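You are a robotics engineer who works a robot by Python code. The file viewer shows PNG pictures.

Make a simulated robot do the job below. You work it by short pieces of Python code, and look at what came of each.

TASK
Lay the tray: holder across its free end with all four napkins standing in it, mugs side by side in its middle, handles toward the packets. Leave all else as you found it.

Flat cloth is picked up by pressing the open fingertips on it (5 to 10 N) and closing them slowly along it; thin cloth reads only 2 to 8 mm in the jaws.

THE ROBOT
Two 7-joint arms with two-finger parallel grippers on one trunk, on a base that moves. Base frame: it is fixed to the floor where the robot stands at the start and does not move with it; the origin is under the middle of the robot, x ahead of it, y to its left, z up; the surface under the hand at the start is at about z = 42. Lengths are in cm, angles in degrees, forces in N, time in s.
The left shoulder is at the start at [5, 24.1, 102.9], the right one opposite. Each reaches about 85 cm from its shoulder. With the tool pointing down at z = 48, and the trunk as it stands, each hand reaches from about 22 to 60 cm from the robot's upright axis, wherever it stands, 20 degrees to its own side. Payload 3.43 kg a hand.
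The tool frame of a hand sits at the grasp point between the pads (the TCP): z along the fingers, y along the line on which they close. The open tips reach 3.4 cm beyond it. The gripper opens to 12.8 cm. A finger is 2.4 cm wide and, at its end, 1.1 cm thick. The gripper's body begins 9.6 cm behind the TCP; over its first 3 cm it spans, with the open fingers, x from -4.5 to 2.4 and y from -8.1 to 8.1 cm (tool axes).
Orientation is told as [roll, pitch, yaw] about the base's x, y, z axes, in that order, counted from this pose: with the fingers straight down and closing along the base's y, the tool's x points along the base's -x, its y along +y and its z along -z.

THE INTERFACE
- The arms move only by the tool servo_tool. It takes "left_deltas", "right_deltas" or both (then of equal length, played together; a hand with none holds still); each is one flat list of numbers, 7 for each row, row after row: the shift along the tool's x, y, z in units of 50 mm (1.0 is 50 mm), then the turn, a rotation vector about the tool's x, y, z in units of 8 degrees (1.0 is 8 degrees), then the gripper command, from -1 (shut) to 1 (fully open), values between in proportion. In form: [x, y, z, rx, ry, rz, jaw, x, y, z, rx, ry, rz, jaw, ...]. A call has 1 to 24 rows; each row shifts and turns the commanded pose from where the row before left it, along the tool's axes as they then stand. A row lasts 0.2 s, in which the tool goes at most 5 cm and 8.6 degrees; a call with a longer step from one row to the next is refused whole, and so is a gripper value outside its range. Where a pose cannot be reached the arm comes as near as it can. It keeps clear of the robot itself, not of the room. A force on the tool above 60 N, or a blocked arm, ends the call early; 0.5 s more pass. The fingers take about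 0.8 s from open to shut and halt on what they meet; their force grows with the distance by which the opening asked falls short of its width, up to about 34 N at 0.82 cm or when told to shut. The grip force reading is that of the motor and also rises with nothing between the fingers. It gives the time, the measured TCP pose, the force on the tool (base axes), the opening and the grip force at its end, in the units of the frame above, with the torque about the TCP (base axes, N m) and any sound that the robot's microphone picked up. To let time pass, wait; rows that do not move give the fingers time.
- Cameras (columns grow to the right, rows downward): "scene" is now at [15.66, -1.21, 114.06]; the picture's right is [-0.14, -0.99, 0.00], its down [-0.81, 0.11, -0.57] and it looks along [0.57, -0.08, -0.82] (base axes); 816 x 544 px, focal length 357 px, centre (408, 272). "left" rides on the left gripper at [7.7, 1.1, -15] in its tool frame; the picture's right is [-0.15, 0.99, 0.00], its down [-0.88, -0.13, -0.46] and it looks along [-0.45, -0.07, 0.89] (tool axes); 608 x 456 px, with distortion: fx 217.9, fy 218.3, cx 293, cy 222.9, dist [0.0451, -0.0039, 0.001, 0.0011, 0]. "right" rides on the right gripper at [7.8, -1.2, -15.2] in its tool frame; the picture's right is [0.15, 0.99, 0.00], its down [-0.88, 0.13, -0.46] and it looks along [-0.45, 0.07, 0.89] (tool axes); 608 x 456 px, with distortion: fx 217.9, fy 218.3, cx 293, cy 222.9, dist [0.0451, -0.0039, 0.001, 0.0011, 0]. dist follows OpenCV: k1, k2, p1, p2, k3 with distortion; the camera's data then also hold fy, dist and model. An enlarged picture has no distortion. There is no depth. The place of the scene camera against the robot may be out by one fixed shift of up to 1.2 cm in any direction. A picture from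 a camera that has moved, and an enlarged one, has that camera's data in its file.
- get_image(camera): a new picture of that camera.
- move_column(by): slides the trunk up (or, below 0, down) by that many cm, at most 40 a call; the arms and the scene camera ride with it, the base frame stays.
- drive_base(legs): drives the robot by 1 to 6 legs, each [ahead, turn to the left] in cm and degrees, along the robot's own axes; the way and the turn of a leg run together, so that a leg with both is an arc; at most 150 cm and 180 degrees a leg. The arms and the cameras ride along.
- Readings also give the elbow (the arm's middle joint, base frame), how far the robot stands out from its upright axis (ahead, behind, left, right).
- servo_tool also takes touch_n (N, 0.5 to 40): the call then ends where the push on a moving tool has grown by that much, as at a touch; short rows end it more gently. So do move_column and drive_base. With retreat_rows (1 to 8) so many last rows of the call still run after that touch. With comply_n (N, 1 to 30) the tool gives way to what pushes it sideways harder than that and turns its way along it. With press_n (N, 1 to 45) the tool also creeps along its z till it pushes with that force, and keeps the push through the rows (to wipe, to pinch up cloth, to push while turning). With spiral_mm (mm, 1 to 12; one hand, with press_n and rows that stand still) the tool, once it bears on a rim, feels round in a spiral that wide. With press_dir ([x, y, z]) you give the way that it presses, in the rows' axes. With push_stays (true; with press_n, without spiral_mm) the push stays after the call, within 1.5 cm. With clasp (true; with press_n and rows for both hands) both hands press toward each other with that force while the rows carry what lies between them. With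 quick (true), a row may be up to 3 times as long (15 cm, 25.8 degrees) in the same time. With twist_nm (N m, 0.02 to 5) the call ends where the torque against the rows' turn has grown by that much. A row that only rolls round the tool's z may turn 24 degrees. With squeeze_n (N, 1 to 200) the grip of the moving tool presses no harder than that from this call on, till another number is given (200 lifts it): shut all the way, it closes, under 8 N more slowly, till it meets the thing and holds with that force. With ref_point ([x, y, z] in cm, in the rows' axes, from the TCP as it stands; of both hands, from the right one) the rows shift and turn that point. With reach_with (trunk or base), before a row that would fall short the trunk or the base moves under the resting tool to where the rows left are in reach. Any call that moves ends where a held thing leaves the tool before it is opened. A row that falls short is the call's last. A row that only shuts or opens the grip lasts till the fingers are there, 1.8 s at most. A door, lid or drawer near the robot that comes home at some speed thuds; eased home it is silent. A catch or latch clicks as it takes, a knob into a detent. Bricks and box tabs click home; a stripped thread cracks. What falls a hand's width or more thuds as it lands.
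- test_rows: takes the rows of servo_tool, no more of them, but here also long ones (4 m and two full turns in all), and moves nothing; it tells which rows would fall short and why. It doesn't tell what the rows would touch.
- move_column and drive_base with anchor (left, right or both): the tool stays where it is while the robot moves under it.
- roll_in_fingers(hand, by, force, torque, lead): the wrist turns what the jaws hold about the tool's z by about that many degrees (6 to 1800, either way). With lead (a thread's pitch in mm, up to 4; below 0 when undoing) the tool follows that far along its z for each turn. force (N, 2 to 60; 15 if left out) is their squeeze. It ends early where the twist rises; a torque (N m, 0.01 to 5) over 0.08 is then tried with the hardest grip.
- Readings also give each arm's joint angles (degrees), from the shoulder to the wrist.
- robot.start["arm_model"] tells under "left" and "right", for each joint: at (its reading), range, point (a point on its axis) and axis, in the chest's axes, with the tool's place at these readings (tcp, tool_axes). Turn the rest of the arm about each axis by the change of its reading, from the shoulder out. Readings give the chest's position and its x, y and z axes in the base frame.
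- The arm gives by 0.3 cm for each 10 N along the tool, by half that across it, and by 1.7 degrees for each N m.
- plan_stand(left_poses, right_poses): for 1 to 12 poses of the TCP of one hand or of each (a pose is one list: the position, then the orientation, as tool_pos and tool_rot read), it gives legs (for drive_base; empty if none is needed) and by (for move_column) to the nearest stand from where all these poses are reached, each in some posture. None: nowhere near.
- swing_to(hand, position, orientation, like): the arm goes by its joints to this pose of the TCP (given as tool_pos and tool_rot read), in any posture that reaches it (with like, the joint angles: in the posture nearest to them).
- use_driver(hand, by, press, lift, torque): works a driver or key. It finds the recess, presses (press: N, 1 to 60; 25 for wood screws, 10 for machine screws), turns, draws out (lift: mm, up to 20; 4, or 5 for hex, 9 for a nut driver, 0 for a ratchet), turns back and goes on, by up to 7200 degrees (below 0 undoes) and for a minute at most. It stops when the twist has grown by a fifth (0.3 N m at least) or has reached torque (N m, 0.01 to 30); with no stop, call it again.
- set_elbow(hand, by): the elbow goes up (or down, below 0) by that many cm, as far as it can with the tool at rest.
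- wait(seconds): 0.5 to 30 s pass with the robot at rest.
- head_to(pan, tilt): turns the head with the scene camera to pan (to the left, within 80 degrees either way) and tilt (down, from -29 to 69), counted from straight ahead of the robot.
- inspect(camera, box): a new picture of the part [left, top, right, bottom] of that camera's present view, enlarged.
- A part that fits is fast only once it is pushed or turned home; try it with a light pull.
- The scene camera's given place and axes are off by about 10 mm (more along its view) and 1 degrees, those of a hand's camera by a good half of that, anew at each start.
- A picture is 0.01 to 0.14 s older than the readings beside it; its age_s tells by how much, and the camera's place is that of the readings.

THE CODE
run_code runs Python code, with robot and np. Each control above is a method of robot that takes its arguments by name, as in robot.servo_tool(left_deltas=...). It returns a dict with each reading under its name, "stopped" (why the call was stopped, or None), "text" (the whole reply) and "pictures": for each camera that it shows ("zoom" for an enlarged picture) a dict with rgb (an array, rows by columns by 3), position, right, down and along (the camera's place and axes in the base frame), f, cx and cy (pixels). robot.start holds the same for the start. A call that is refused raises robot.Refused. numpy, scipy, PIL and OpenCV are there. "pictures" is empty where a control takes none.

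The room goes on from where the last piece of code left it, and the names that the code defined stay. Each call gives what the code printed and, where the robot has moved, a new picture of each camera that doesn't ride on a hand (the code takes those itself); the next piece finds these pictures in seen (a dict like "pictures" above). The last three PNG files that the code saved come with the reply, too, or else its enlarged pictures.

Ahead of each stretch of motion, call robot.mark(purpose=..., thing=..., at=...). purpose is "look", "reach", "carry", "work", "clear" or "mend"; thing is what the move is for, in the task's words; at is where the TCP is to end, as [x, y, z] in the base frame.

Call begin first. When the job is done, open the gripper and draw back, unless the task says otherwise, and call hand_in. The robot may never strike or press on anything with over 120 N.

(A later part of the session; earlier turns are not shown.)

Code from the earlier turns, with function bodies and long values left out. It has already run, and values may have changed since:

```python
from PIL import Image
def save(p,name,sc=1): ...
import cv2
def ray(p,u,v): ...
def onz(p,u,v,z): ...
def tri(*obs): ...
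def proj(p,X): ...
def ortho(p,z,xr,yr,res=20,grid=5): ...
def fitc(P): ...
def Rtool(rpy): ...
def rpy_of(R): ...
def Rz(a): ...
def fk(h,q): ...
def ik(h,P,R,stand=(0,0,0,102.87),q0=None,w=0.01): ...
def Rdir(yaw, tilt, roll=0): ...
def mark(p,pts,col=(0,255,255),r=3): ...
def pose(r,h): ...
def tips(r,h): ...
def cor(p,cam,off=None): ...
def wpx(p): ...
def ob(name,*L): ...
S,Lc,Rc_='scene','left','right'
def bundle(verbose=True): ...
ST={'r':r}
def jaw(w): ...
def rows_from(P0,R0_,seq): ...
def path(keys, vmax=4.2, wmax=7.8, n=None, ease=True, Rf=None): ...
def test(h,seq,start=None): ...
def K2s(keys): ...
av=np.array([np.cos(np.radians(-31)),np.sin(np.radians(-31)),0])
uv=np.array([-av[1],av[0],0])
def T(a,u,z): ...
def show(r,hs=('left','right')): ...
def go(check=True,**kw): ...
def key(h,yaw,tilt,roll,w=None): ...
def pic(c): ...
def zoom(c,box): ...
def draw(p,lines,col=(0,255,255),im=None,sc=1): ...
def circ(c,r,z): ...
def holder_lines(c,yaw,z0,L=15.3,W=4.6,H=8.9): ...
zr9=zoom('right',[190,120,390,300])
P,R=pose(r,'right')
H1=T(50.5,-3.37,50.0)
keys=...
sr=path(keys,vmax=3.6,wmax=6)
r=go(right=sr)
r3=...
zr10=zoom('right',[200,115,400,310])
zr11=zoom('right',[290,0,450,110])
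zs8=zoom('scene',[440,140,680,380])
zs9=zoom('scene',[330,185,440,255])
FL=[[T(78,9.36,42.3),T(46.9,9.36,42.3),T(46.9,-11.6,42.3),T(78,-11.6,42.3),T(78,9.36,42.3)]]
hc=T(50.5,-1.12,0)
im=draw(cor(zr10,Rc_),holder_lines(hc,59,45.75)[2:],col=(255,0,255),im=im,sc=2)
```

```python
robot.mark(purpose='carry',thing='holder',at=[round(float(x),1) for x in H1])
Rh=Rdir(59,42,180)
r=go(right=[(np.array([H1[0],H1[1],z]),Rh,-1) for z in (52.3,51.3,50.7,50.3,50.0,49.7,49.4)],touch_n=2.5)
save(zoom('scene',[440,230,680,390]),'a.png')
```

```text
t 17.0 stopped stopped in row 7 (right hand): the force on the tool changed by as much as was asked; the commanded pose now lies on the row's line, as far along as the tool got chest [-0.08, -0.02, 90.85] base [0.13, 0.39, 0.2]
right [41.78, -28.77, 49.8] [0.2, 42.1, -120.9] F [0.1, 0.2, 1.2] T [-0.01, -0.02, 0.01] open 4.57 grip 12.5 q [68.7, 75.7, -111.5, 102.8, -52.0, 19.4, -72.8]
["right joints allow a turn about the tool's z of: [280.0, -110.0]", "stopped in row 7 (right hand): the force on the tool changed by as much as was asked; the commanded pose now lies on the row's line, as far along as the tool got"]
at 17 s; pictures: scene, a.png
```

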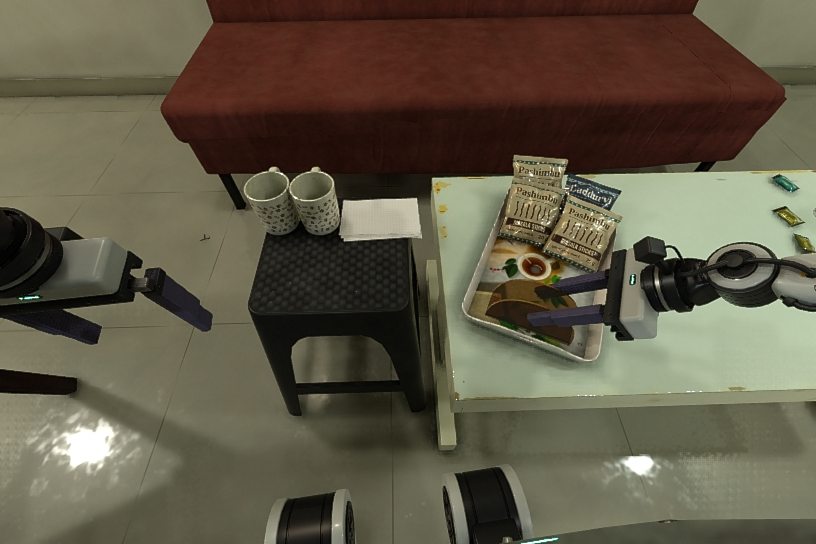

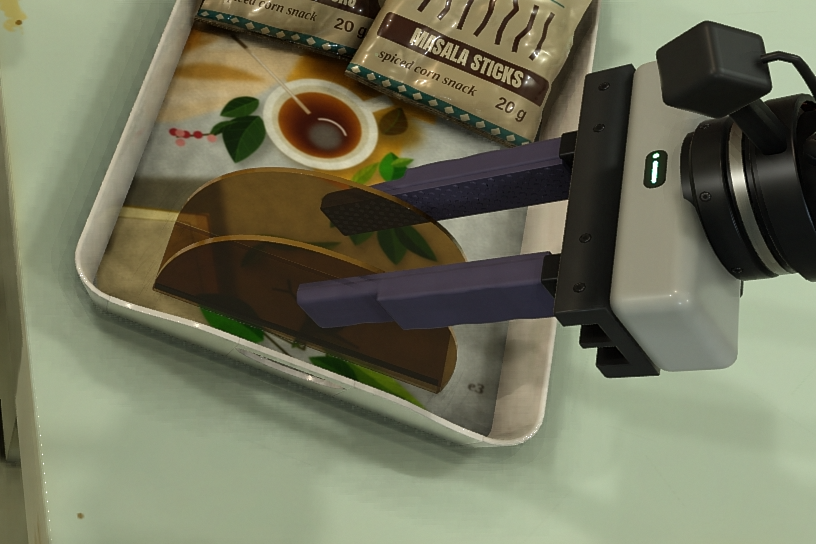

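```python
k=816/1216
def S9(u,v): return (S,zs9,u*k,(v-912)*k)
def R11(u,v): return (Rc_,zr11,u/2,v/2)
ob('n1R',S9(1019,1523),R11(515,611));ob('n2R',S9(993,1499),R11(521,566));ob('n3R',S9(969,1481),R11(530,535));ob('n4R',S9(997,1461),R11(560,554))
ob('n4FR',S9(962,1080),R11(995,446))
ob('st1',R11(801,888));ob('st3',R11(995,845))
ob('dot',(Rc_,zr10,31,125.5));ob('fork',(Rc_,zr10,282,261));ob('berry',(Rc_,zr10,419.5,142))
PT=bundle()
c=cor(zr11,Rc_);cs=cor(zs9,S)
for z in (45.2,45.5): print(z,onz(c,0,275,z),onz(c,222,230,z),onz(cs,862*k,(1515-912)*k,z),onz(cs,862*k,(1715-912)*k,z),onz(cs,900*k,(1515-912)*k,z))
Image.fromarray(np.hstack([ortho(cs,45.6,(55,78),(-14,9),30,grid=2),ortho(c,45.6,(55,78),(-14,9),30,grid=2)])).save('a.png')
```

```text
scene [ 0.12  0.7   0.99  0.24 -0.29 -0.43]
left [ 0.49  0.21 -1.66  0.24 -0.07  0.31]
right [ 0.35 -0.4  -0.94  0.34 -0.39  0.02]
g [  1.15   0.09   3.38   2.34   2.95 -10.49   5.37]
fork [ 43.69 -26.71  42.6 ]
e3 [ 37.12 -34.66  42.24]
frame [ 48.78 -23.55  42.97]
berry [ 54.77 -23.2   42.45]
leaf1 [ 44.57 -35.47  42.19]
leaf2 [ 44.04 -21.68  42.52]
dot [ 33.35 -13.02  42.  ]
nR [ 62.11 -10.32  45.35]
nL1 [62.75  5.42 46.06]
nL2 [63.64  5.9  46.06]
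nL3 [64.33  6.27 46.26]
hNR [62.58 -1.22 46.43]
hNL [63.16  3.26 46.57]
tile [ 7.450e+01  5.782e+01 -1.000e-02]
st1 [ 67.48 -16.06  42.  ]
st2 [ 64.8  -15.96  41.9 ]
st3 [ 72.22 -16.64  42.02]
nFL [74.02  5.09 46.48]
nFR [ 72.75 -10.78  46.23]
hFL [77.81  0.78 47.04]
chip [65.18 11.87 55.96]
crack1 [72.02  9.46 54.65]
crack2 [73.24 17.75 54.42]
n1R [ 61.99 -10.31  45.42]
n2R [62.16 -9.84 45.95]
n3R [62.48 -9.44 46.17]
n4R [ 62.87 -10.02  46.15]
n4FR [ 72.61 -10.79  46.41]
[('frame', 'right', array([-0.3, -2.9])), ('dot', 'left', array([1.4, 0.3])), ('tip', 'scene', array([-1.6,  0.7]))] rms 0.43102619652354335
45.2 [53.13379454 -5.46025069 45.2       ] [62.63933178 -6.28484885 45.2       ] [62.7193772  -7.49996974 45.2       ] [58.10220439 -6.89604199 45.2       ] [62.62845562 -8.19555275 45.2       ]
45.5 [52.96748251 -5.76756547 45.5       ] [62.36319525 -6.58263643 45.5       ] [62.46527585 -7.46667077 45.5       ] [57.87301788 -6.86600188 45.5       ] [62.37484489 -8.15850032 45.5       ]
at 17 s; pictures: a.png
```

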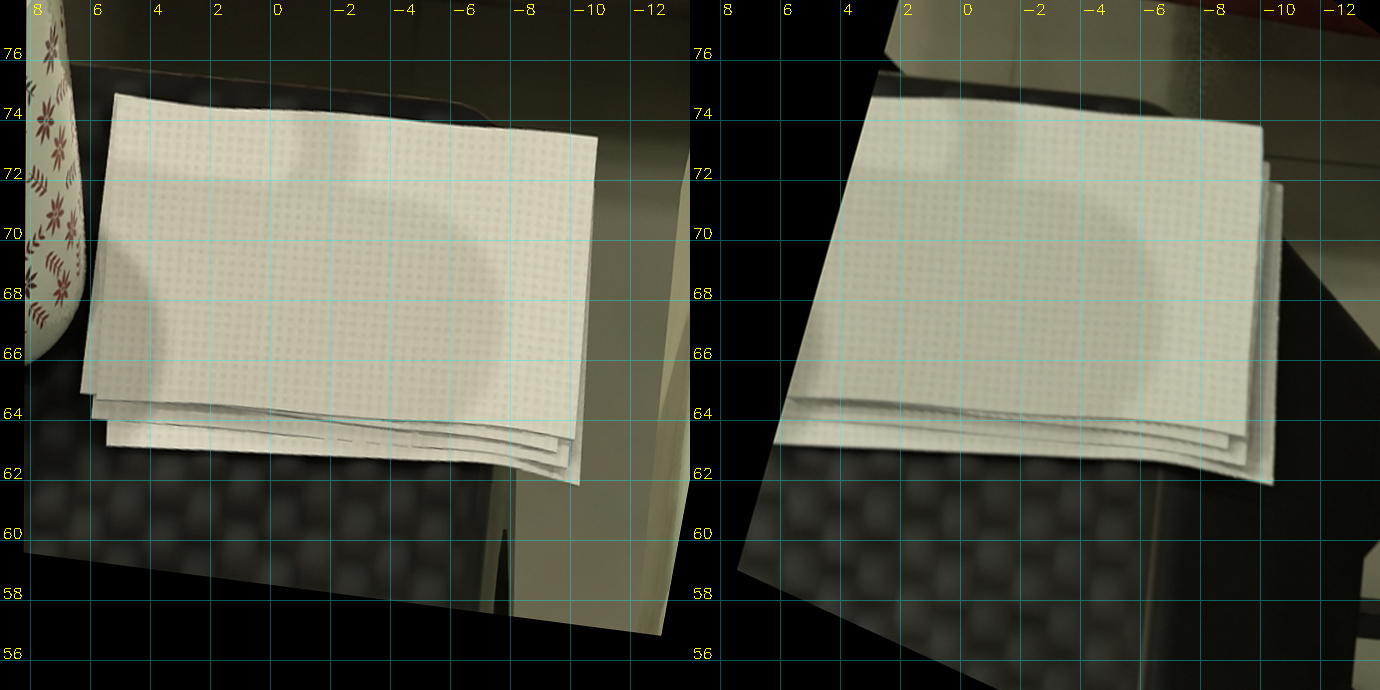

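```python
def tr2(a,b): return tri((cor(zs8,S),a[0]/2,a[1]/2),(cor(r3,Rc_),b[0]/2,b[1]/2))
PK={}
for n,a,b in [('LTL',(602,170),(1075,307)),('LTR',(843,222),(1116,498)),('LBL',(535,435),(815,352)),('RTL',(857,252),(1103,503)),('RTR',(1101,347),(1107,736)),('RBL',(733,508),(808,474)),('BTL',(607,68),(1198,272))]:
    P,e=tr2(a,b);PK[n]=P;print(n,P,e,'a,u',(P@av).round(1),(P@uv).round(1))
def quad(A,B,C,n=14,puff=1.6):
    nn=np.cross(B-A,C-A);nn=nn/np.linalg.norm(nn)*np.sign(nn[2])
    return np.array([A+s*(B-A)+t*(C-A)+nn*puff*(np.sin(np.pi*s)*np.sin(np.pi*t))**0.5 for s in np.linspace(0,1,n)*0.9999 for t in np.linspace(0,1,n)*0.9999])
OB={'packets':np.vstack([quad(PK['LTL'],PK['LTR'],PK['LBL']),quad(PK['RTL'],PK['RTR'],PK['RBL']),quad(PK['BTL'],PK['BTL']+PK['LTR']-PK['LTL'],PK['BTL']+PK['LBL']-PK['LTL'])]),
 'rim':np.array([T(a,u,45.3) for a in np.arange(45.7,80,0.5) for u in (10.7,-12.9)]+[T(45.5,u,47.3 if abs(u+1.1)<7 else 45.5) for u in np.arange(-12.9,10.7,0.5)]),
 'table':np.array([[x,-11.4-(x-31)*0.1-d,42.0] for x in np.arange(31,84,0.7) for d in np.arange(0,50,0.7)]),
 'stool':np.array([[x,-6.75-(x-62.5)*0.105+d,45.6] for x in np.arange(47,74,0.4) for d in np.arange(0,28,0.7)]+[[x,-6.75-(x-62.5)*0.105-0.85*np.sin(t),44.75+0.85*np.cos(t)] for x in np.arange(47,74,0.2) for t in np.linspace(0,1.57,6)]+[[x,-7.6-(x-62.5)*0.105-0.07*d,44.75-d] for x in np.arange(47,74,0.2) for d in np.arange(0,6,0.4)]),
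 'holder':np.vstack(holder_lines(T(50.5,-1.12,0),59,42.1,H=9.2)[:2]),
 'mugs':np.vstack([circ(c_,4.2,z) for c_ in ((68.85,9.9),(70.05,18.3)) for z in (47,50,53,55.6)])}
def boxes(w):
    B={}
    for s in (1,-1):
        B['tip%+d'%s]=([0,s*(w/2+0.55),1.7],[1.2,0.55,1.7]);B['fing%+d'%s]=([0,s*(w/2+1.05),-4.9],[1.2,1.05,4.7])
    B['body']=([-1.05,0,-13.3],[3.45,max(7.2,w/2+1.8),3.7]);B['wrist']=([0,0,-22],[4.6,4.6,6]);B['cam']=([8.6,0,-16.5],[2.8,3.6,2.8])
    return B
def clear(seq,obs=None,skip=()):
    res={}
    for i,(P,R,j) in enumerate(seq):
        for on,O in (obs or OB).items():
            if on in skip: continue
            L=(O-P)@R
            for bn,(c_,h_) in boxes((j+1)*6.4).items():
                q=np.abs(L-c_)-h_;d=(np.linalg.norm(np.maximum(q,0),axis=1)+np.minimum(q.max(1),0)).min()
                if on not in res or d<res[on][0]: res[on]=(round(float(d),2),bn,i)
    return res
def napgrasp(yaw,tilt,xc=65.2,gap=0.25,ztip=46.1):
    R=Rdir(yaw,tilt,90);E=np.array([xc,-10.1,ztip]);d=np.array([np.cos(np.radians(yaw)),np.sin(np.radians(yaw)),0])
    for s in np.arange(4,0,-0.05):
        P=E+s*d-3.4*R[:,2]
        dd=min(clear([(P,R,jaw(w))],{'stool':OB['stool']})['stool'][0] for w in np.arange(0.3,5.7,0.4))
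        if dd>=gap: return P,R,s
for yaw,tilt in [(50,60),(62,60),(70,60),(62,55),(62,65)]:
    P,R,s=napgrasp(yaw,tilt)
    L=(np.array([[63.9,-9.55,46.1],[66.5,-9.75,46.1]])-P)@R
    print(yaw,tilt,P.round(2),round(s,2),'3rd napkin edge in tool',L.round(1).tolist(),clear([(P-k_*R[:,2],R,jaw(5.6)) for k_ in (0,3,6)]))
    print('   ',[ik('right',P,R,(0,0,0,z),[40,33,-53,75,-103,27,-121])[:2] for z in (90.85,86)])
```

```text
LTL [ 72.83 -31.55  49.83] [0.1, 0.1] a,u 78.7 10.5
LTR [ 68.21 -41.72  49.24] [0.14, 0.14] a,u 80.0 -0.6
LBL [ 62.45 -26.71  43.3 ] [0.05, 0.05] a,u 67.3 9.3
RTL [ 65.31 -40.88  50.5 ] [0.14, 0.14] a,u 77.0 -1.4
RTR [ 58.24 -48.85  50.45] [0.0, 0.0] a,u 75.1 -11.9
RBL [ 56.85 -34.21  43.63] [0.07, 0.07] a,u 66.3 -0.0
BTL [ 77.35 -32.61  52.01] [0.02, 0.02] a,u 83.1 11.9
50 60 [ 64.72 -10.67  47.8 ] 2.2 3rd napkin edge in tool [[1.3, -1.3, 1.1], [-0.8, -0.5, 2.5]] {'packets': (5.41, 'body', 0), 'rim': (1.44, 'body', 0), 'table': (2.07, 'fing-1', 0), 'stool': (0.8, 'tip-1', 0), 'holder': (2.99, 'body', 2), 'mugs': (11.97, 'tip+1', 0)}
    [(array([  37.,   21.,  -42.,   54.,  -85.,   34., -158.]), 0.0), (array([  40.,   27.,  -48.,   65.,  -90.,   33., -143.]), 0.0)]
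62 60 [ 64.87 -10.71  47.8 ] 2.25 3rd napkin edge in tool [[1.4, -1.2, 1.3], [-1.0, -0.7, 2.2]] {'packets': (4.25, 'body', 0), 'rim': (1.68, 'body', 0), 'table': (2.03, 'fing-1', 0), 'stool': (0.89, 'tip-1', 0), 'holder': (4.95, 'cam', 2), 'mugs': (11.78, 'tip+1', 0)}
    [(array([  40.,   16.,  -30.,   45.,  -90.,   51., -170.]), 1.4), (array([  44.,   21.,  -40.,   50.,  -81.,   50., -166.]), 0.0)]
70 60 [ 64.98 -10.71  47.8 ] 2.3 3rd napkin edge in tool [[1.4, -1.1, 1.5], [-1.1, -0.8, 2.1]] {'packets': (3.44, 'body', 0), 'rim': (1.65, 'body', 0), 'table': (2.07, 'fing-1', 0), 'stool': (0.97, 'tip-1', 0), 'holder': (4.33, 'cam', 1), 'mugs': (11.76, 'tip+1', 0)}
    [(array([  42.,   16.,  -33.,   44.,  -90.,   57., -170.]), 3.65), (array([  45.,   17.,  -30.,   45.,  -90.,   62., -170.]), 1.49)]
62 55 [ 64.97 -10.53  48.05] 2.3 3rd napkin edge in tool [[1.4, -1.4, 1.4], [-1.0, -0.8, 2.3]] {'packets': (5.38, 'body', 0), 'rim': (2.87, 'body', 0), 'table': (2.39, 'fing-1', 0), 'stool': (1.06, 'tip-1', 0), 'holder': (6.95, 'cam', 0), 'mugs': (11.48, 'tip+1', 0)}
    [(array([  46.,   17.,  -41.,   39.,  -83.,   50., -170.]), 0.01), (array([  47.,   23.,  -46.,   52.,  -85.,   50., -158.]), 0.0)]
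62 65 [ 64.76 -10.92  47.54] 2.15 3rd napkin edge in tool [[1.4, -1.0, 1.3], [-1.0, -0.5, 2.3]] {'packets': (3.06, 'body', 0), 'rim': (0.41, 'body', 0), 'table': (1.65, 'fing-1', 0), 'stool': (0.78, 'tip-1', 0), 'holder': (2.8, 'cam', 1), 'mugs': (12.16, 'tip+1', 0)}
    [(array([  36.,   16.,  -26.,   49.,  -90.,   51., -170.]), 2.96), (array([  38.,   16.,  -24.,   50.,  -90.,   55., -170.]), 0.65)]
at 17 s; pictures: none, as the robot has not moved
```

```python
for yaw in (56,60,64):
    P,R,s=napgrasp(yaw,60)
    print(yaw,[ik('right',P,R,(0,0,0,z),[55,33,-70,75,-80,40,-140])[:2] for z in (90.85,87,84)])
    P0,R0n=pose(ST['r'],'right')
    keys=[key('right',59,42,180,5.8),list(P0-4*R0n[:,2]+[0,0,3.5])+[59,42,180,5.8],[48,-26,59,59,50,145,5.8],list(P-6*R[:,2]+[0,0,0.5])+[yaw,60,90,5.6]]
    sq=path(keys)
    print(len(sq),clear(sq[2:]),test('right',sq+[(P,R,0)]))
for yaw_off in (22,):
    for z in (90.85,85):
        print('place',ik('right',T(50.5,-10,51),Rdir(59,90-yaw_off,180),(0,0,0,z),[69,76,-111,103,-52,19,-73]))
```

```text
56 [(array([  42.,   21.,  -46.,   46.,  -73.,   40., -170.]), 0.01), (array([  46.,   27.,  -57.,   56.,  -70.,   35., -161.]), 0.0), (array([  48.,   31.,  -60.,   62.,  -72.,   34., -153.]), 0.0)]
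15 {'packets': (6.51, 'body', 12), 'rim': (4.41, 'fing-1', 12), 'table': (4.22, 'tip-1', 12), 'stool': (5.97, 'tip-1', 12), 'holder': (3.12, 'tip-1', 0), 'mugs': (16.66, 'tip+1', 12)} every row is in reach
60 [(array([  39.,   15.,  -30.,   45.,  -90.,   50., -170.]), 0.85), (array([  47.,   25.,  -55.,   51.,  -67.,   41., -167.]), 0.0), (array([  49.,   29.,  -57.,   57.,  -69.,   40., -160.]), 0.0)]
16 {'packets': (5.72, 'body', 13), 'rim': (4.45, 'fing-1', 13), 'table': (4.22, 'tip-1', 13), 'stool': (6.12, 'tip-1', 13), 'holder': (3.07, 'tip-1', 0), 'mugs': (16.72, 'tip+1', 13)} right hand would fall short: row 17 (row 17: joint 7 at its end (1 is at the shoulder); short by 0.8 cm and 0.0 degrees; another posture of the arm reaches the last pose; with reach_with the robot looks for a place from which the rows are in reach)
64 [(array([  40.,   16.,  -31.,   44.,  -90.,   53., -170.]), 1.95), (array([  43.,   17.,  -31.,   45.,  -88.,   56., -170.]), 0.18), (array([  50.,   27.,  -56.,   51.,  -66.,   47., -167.]), 0.0)]
16 {'packets': (5.03, 'body', 13), 'rim': (4.44, 'fing-1', 13), 'table': (4.22, 'tip-1', 13), 'stool': (6.3, 'tip-1', 13), 'holder': (3.09, 'tip-1', 0), 'mugs': (16.82, 'tip+1', 13)} right hand would fall short: row 17 (row 17: joint 7 at its end (1 is at the shoulder); short by 4.7 cm and 0.0 degrees; another posture of the arm reaches the last pose; with reach_with the robot looks for a place from which the rows are in reach)
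place (array([  41.,   79.,  -97.,   84.,   15.,   49., -146.]), 0.01, array([ 10., -54.,  85.]))
place (array([  60.,   87., -110.,   95.,   11.,   47., -138.]), 0.01, array([  7., -55.,  83.]))
at 17 s; pictures: scene
```

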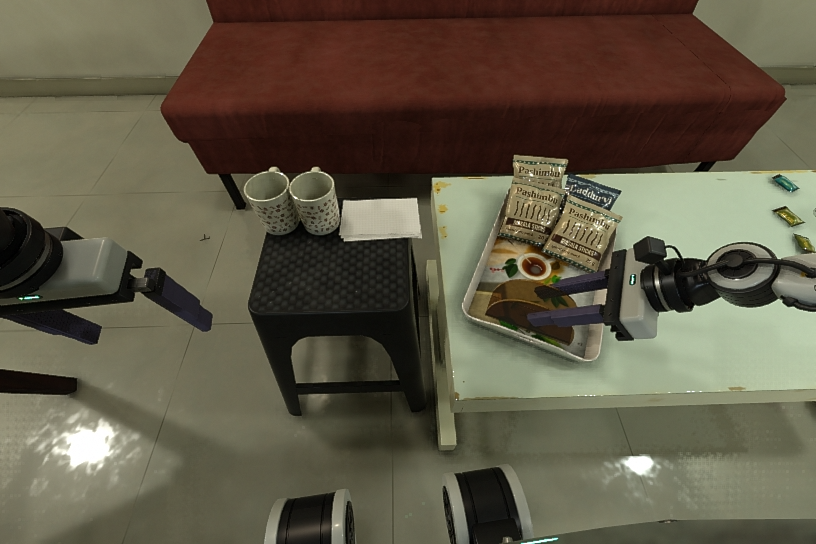

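```python
P0,R0n=pose(ST['r'],'right')
robot.mark(purpose='clear',thing='holder',at=[round(float(x),1) for x in P0-4*R0n[:,2]+[0,0,3.5]])
r=go(right=[(P0,R0n,jaw(5.9))],check=False)
Pg,Rg,s=napgrasp(60,60)
Ppre=Pg-5.5*Rg[:,2]
robot.mark(purpose='reach',thing='napkins',at=[round(float(x),1) for x in Ppre])
keys=[key('right',59,42,180,5.9),list(P0-3*R0n[:,2]+[0,0,3.8])+[59,42,180,5.9],[49,-25,60,59,50,142,5.8],list(Ppre+[0,0,6])+[60,60,90,5.6]]
sq=path(keys);print(len(sq),clear(sq[1:]))
r=go(right=sq)
if r and r['stopped'] is None:
    ST['r']=robot.move_column(by=-6);show(ST['r'])
    r4=pic('right');s4=pic('scene');rD=ST['r'];save(r4,'a.png',2)
```

```text
t 17.8 stopped None chest [-0.08, -0.02, 90.86] base [0.13, 0.39, 0.2]
right [41.76, -28.76, 49.8] [0.2, 42.1, -120.9] F [0.4, 0.2, -0.4] T [0.02, -0.01, 0.02] open 5.89 grip 0.0 q [68.7, 75.7, -111.5, 102.8, -52.1, 19.4, -72.7]
["right joints allow a turn about the tool's z of: [280.0, -110.0]"]
16 {'packets': (9.99, 'body', 14), 'rim': (4.26, 'tip-1', 0), 'table': (9.42, 'tip+1', 0), 'stool': (8.61, 'tip-1', 14), 'holder': (0.82, 'tip-1', 0), 'mugs': (16.51, 'tip+1', 14)}
t 21.8 stopped None chest [0.1, 0.01, 90.62] base [0.13, 0.39, 0.2]
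right [62.47, -14.85, 56.25] [60.1, 0.2, -30.3] F [1.7, 0.2, 0.6] T [-0.04, 0.02, 0.0] open 5.6 grip 0.0 q [57.5, 41.7, -77.4, 67.3, -46.3, 33.2, -166.4]
["right joints allow a turn about the tool's z of: [360.0, -10.0]"]
t 23.1 stopped None chest [-0.04, 0.04, 84.83] base [0.13, 0.39, 0.2]
left [40.02, 28.94, 55.92] [0.0, -8.1, -0.2] F [-0.5, 0.2, 0.5] T [-0.01, 0.02, 0.01] open 12.81 grip 0.0 q [43.4, 62.6, -47.2, 123.2, 66.8, -95.0, 50.4]
right [62.38, -14.87, 50.26] [60.3, 0.2, -30.3] F [0.4, 0.1, -0.9] T [0.0, -0.06, 0.04] open 5.6 grip 0.1 q [58.0, 41.6, -78.7, 67.0, -44.6, 32.6, -167.6]
at 23 s; pictures: scene, a.png
```

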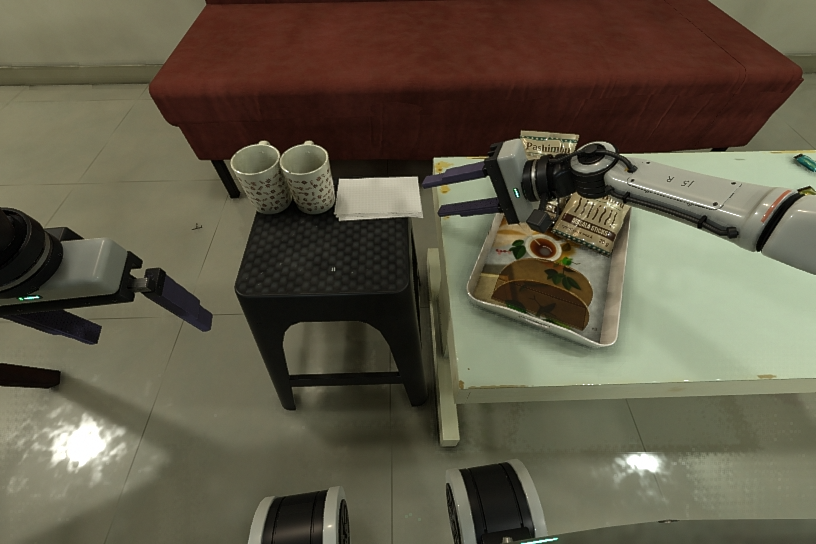

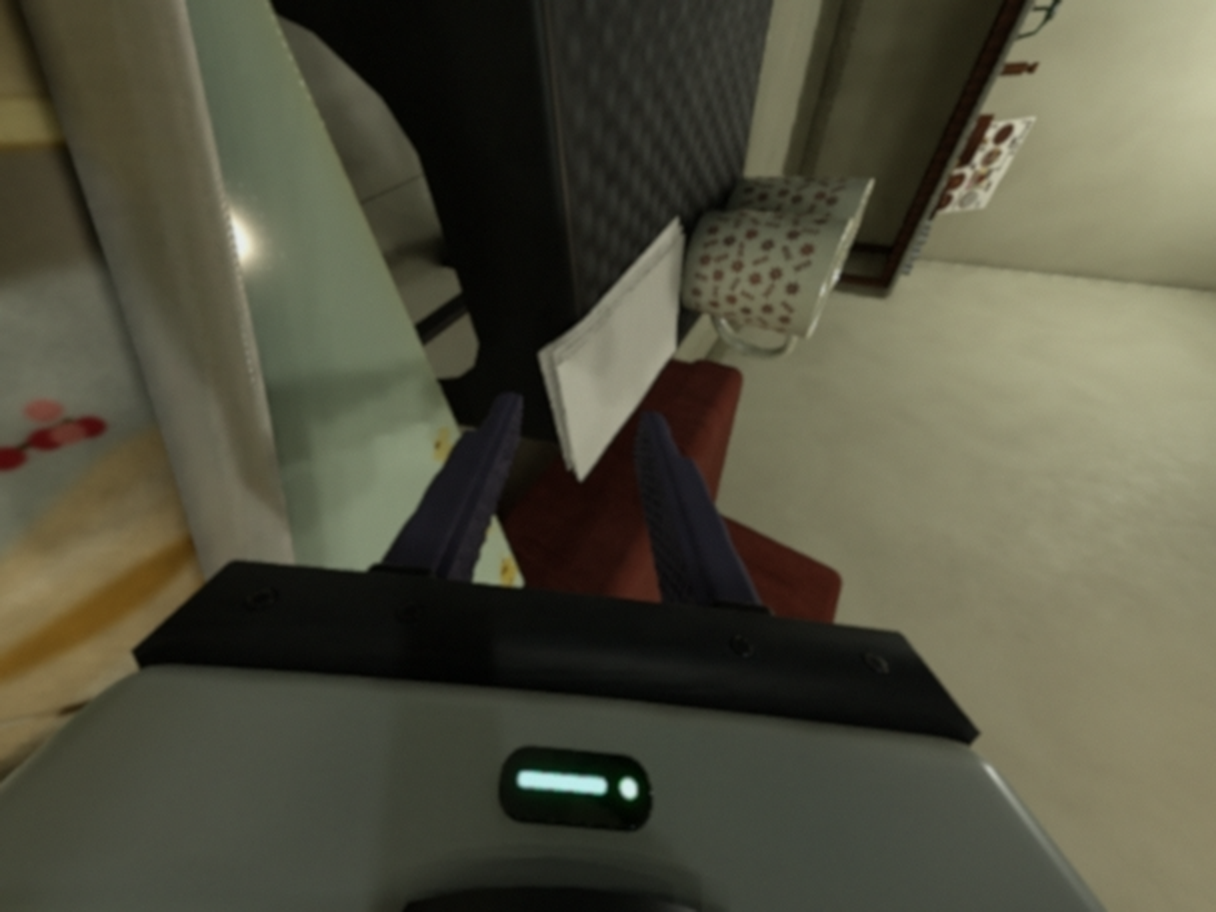

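```python
zr12=zoom('right',[230,90,380,260]);zs10=zoom('scene',[350,160,470,240]);zr13=zoom('right',[245,140,335,250])
NP=[[PT['n1R'],PT['nL1']],[PT['n4R'],PT['n4FR'],PT['nFL']]]
SE=[[[x,-6.75-(x-62.5)*0.105,45.6] for x in (48,73)],[[x,-7.6-(x-62.5)*0.105,44.75] for x in (48,73)]]
im=zr13['rgb'].astype(float);im=(255*(im/255)**0.6).astype(np.uint8)
q=dict(cor(zr13,Rc_));q['rgb']=im
Image.fromarray(np.vstack([cv2.resize(im,None,fx=2,fy=2,interpolation=cv2.INTER_CUBIC),draw(q,NP+SE,sc=2)])).save('a.png')
q=dict(cor(zs10,S));q['rgb']=(255*(zs10['rgb']/255)**0.7).astype(np.uint8)
im=draw(q,NP+SE,sc=2)
for u,v in proj(q,tips(rD,'right'))*2: cv2.circle(im,(int(u),int(v)),3,(255,255,0),1)
Image.fromarray(im).save('b.png')
```

```text
at 23 s; pictures: a.png, b.png
```

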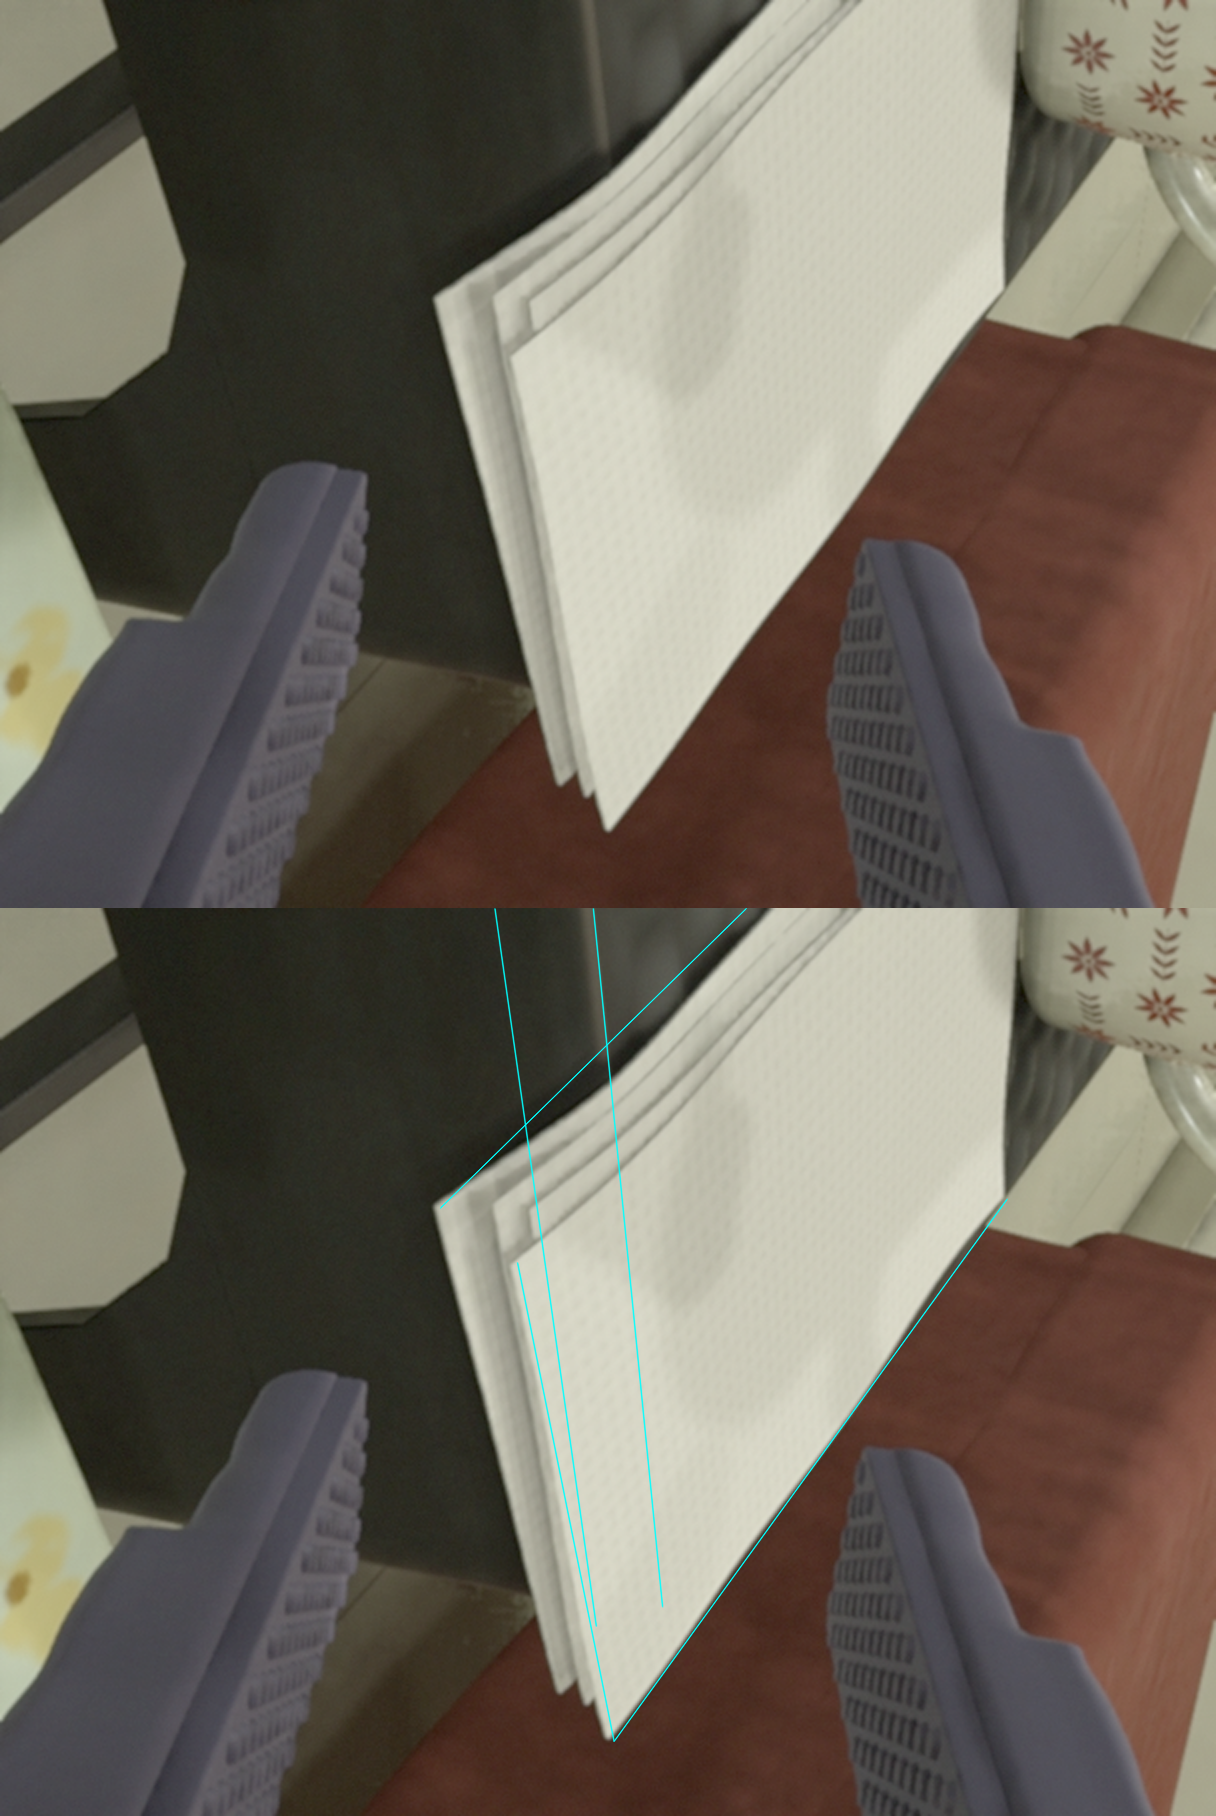

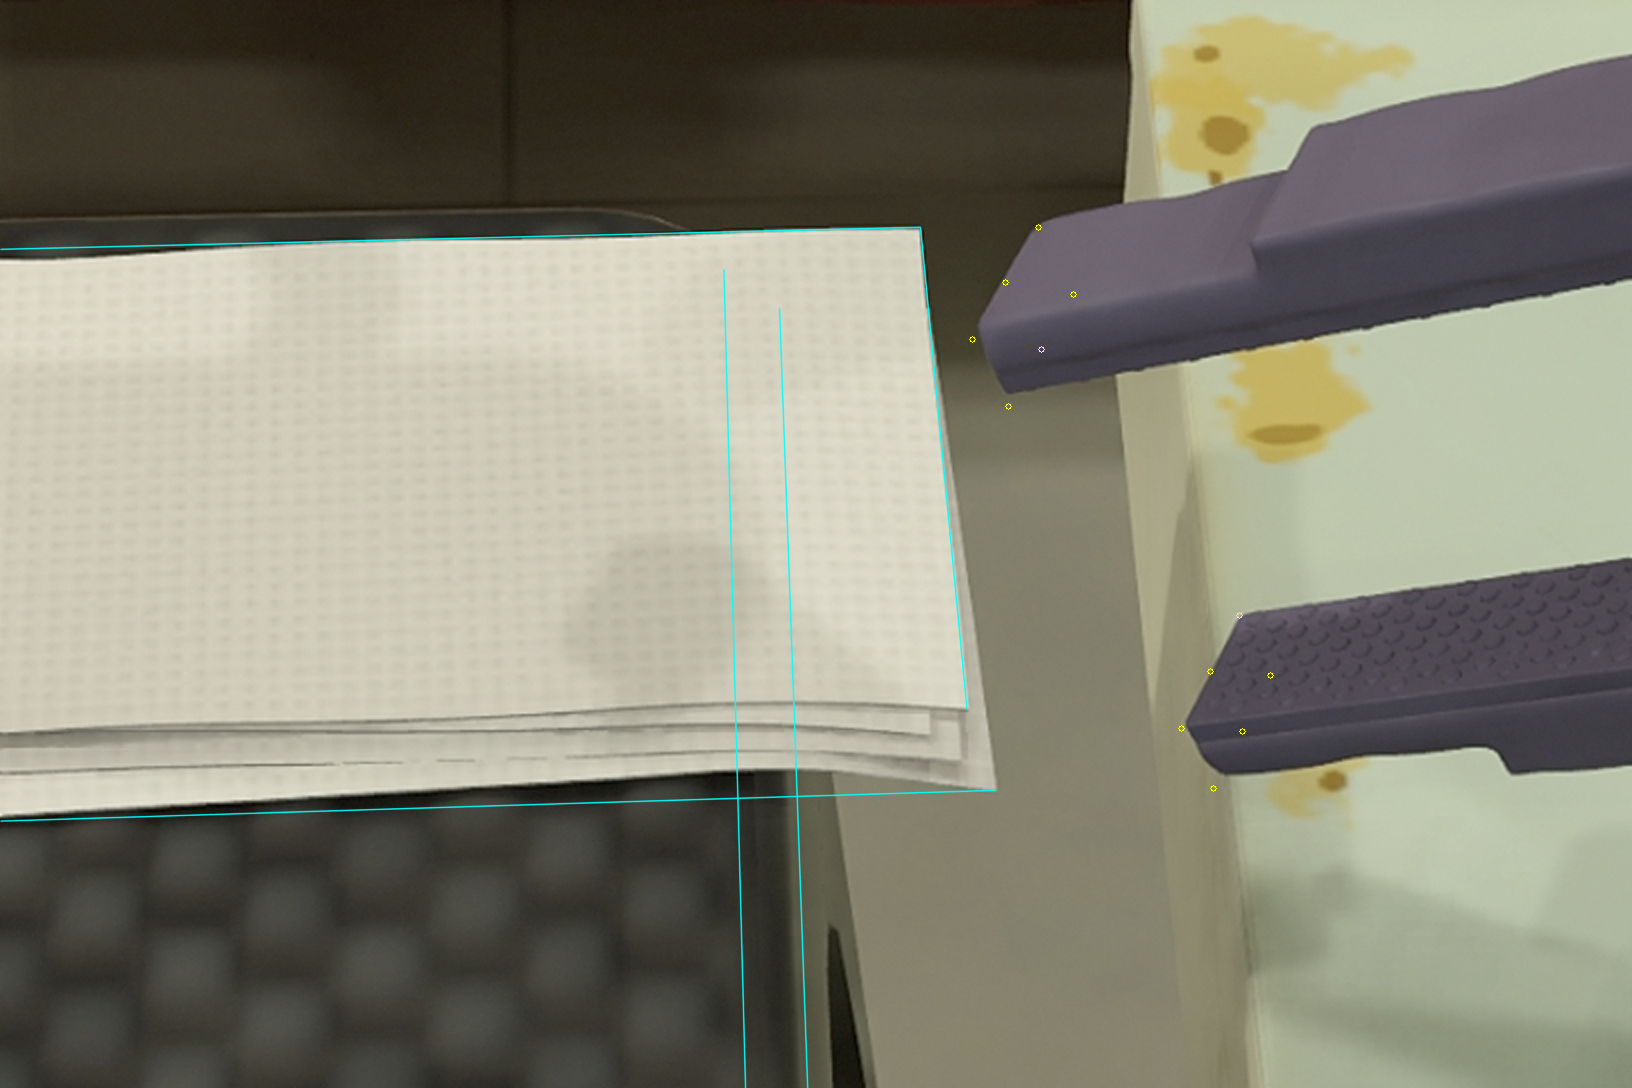

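```python
Pg,Rg,s=napgrasp(60,60,xc=64.9,gap=0.3,ztip=46.15);print(Pg,s)
print(((np.array([PT['n1R'],PT['n2R'],PT['n3R'],PT['n4R'],[66,-10.6,45.3]])-Pg)@Rg).round(2))
robot.mark(purpose='reach',thing='napkins',at=[round(float(x),1) for x in Pg])
sq=path([key('right',60,60,90,5.6),list(Pg)+[60,60,90,5.6]],n=5)
r=go(right=sq)
if r:
    za_=zoom('right',[235,130,355,270]);zb_=zoom('scene',[350,160,470,240])
    im=(255*(za_['rgb']/255)**0.6).astype(np.uint8);Image.fromarray(im).resize((1216,912)).save('a.png');save(zb_,'b.png',1.5)
```

```text
[ 64.52775681 -10.74474411  47.85      ] 2.2000000000000064
[[ 2.42 -2.56  0.44]
 [ 2.5  -1.85  0.6 ]
 [ 2.43 -1.4   0.93]
 [ 1.8  -1.57  0.68]
 [-1.2  -1.78  2.02]]
t 24.5 stopped None chest [-0.11, 0.03, 84.78] base [0.13, 0.39, 0.2]
right [64.52, -10.74, 47.84] [59.6, 0.1, -29.6] F [0.1, 0.3, 0.0] T [-0.02, -0.02, -0.02] open 5.6 grip 0.0 q [56.6, 31.4, -75.6, 56.2, -48.4, 34.2, -168.5]
["right joints allow a turn about the tool's z of: [360.0, -10.0]"]
at 25 s; pictures: scene, a.png, b.png
```

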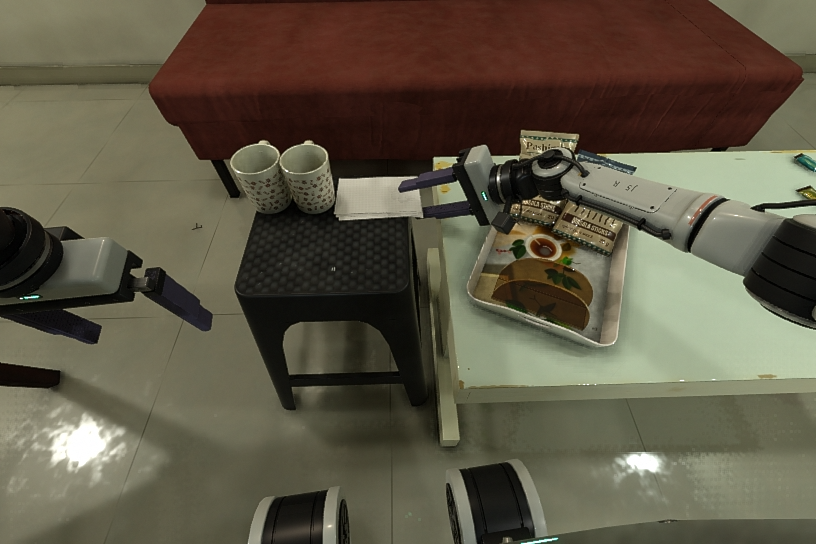

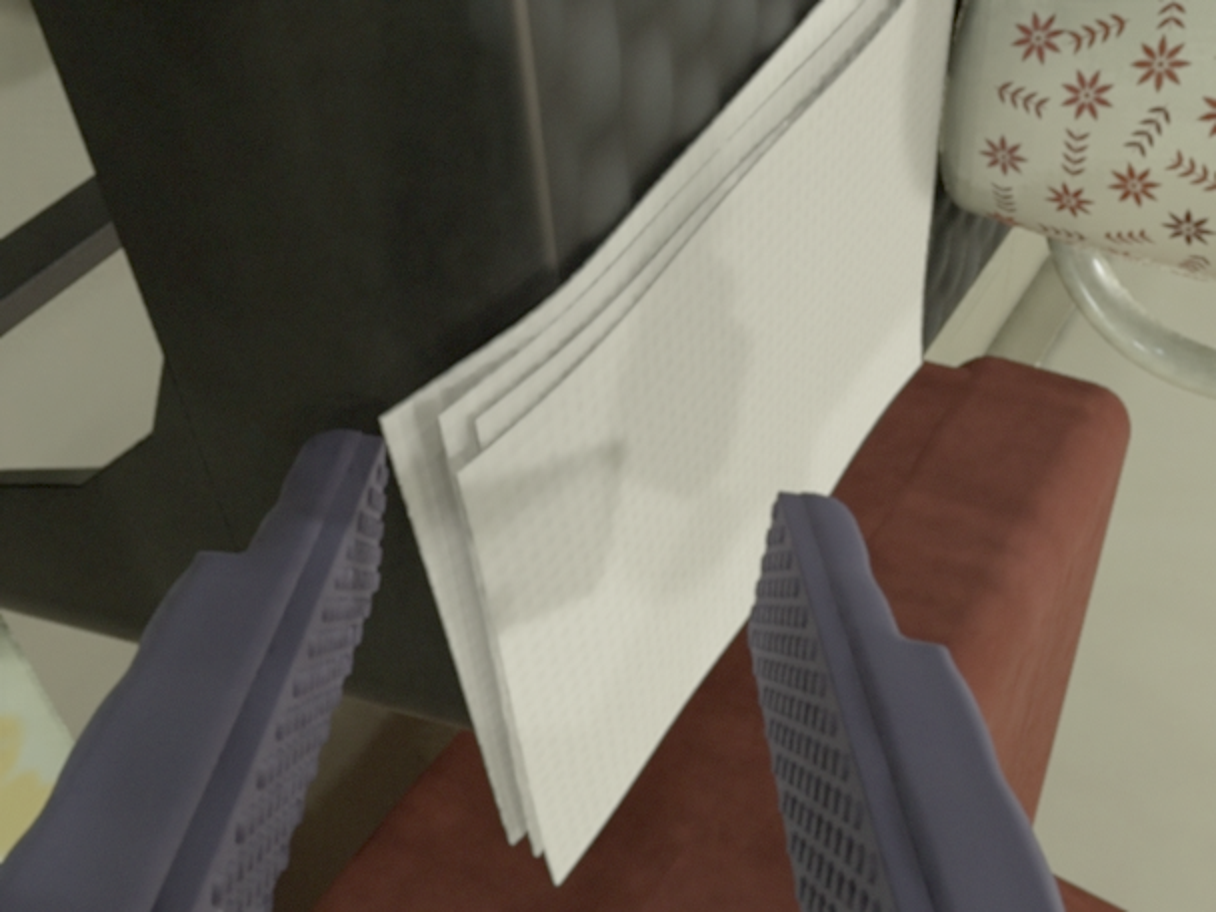

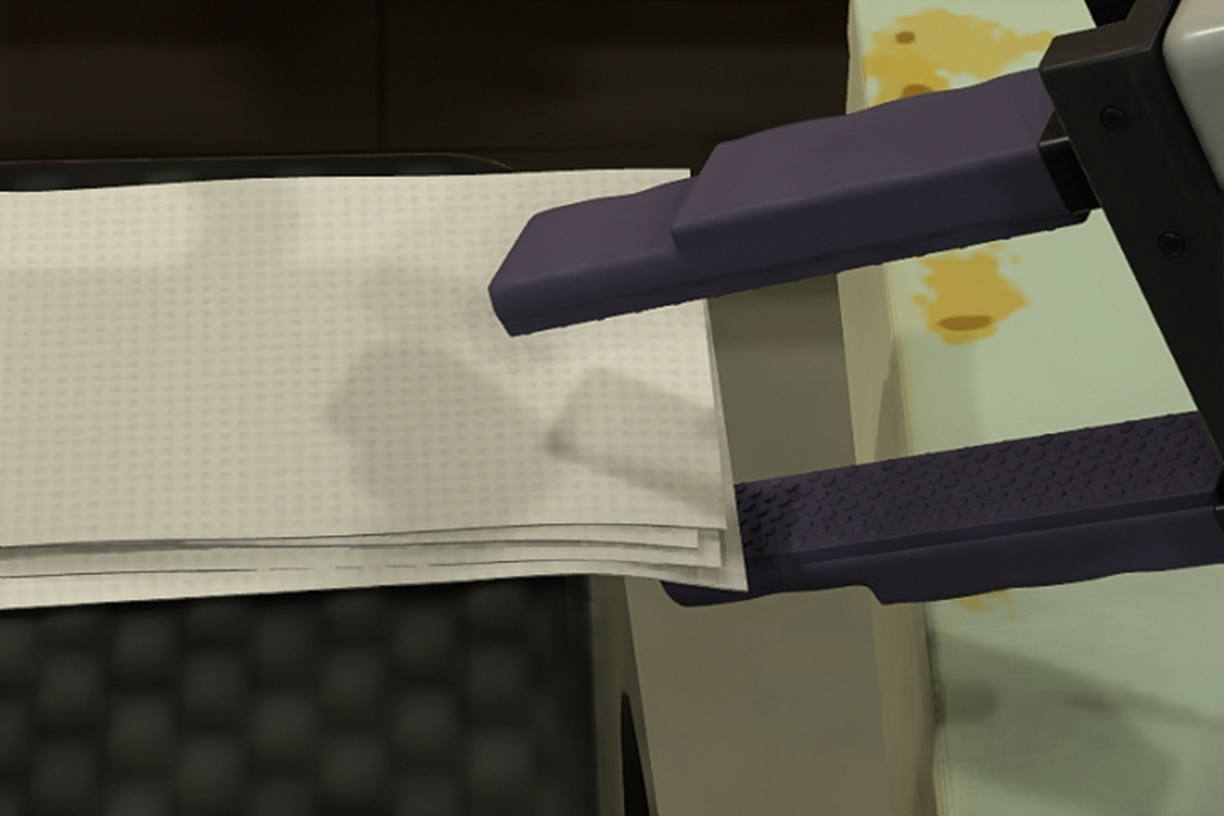

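```python
P,R=pose(ST['r'],'right')
r=go(right=[(P,R,jaw(w)) for w in (4.7,3.8,2.9,2.1,1.4,0)],squeeze_n=18,check=False)
za_=zoom('right',[235,130,355,270]);zb_=zoom('scene',[330,150,470,245])
im=(255*(za_['rgb']/255)**0.6).astype(np.uint8);Image.fromarray(im).resize((1216,912)).save('a.png');save(zb_,'b.png',1.5)
```

```text
t 27.9 stopped None chest [-0.13, 0.03, 84.78] base [0.13, 0.39, 0.2]
right [64.7, -10.7, 48.17] [60.3, 0.0, -29.8] F [1.2, 1.0, 3.0] T [0.14, -0.01, 0.02] open 0.42 grip 17.9 q [56.3, 31.6, -75.1, 56.6, -48.1, 34.0, -169.0]
["right joints allow a turn about the tool's z of: [360.0, -10.0]"]
at 28 s; pictures: scene, a.png, b.png
```

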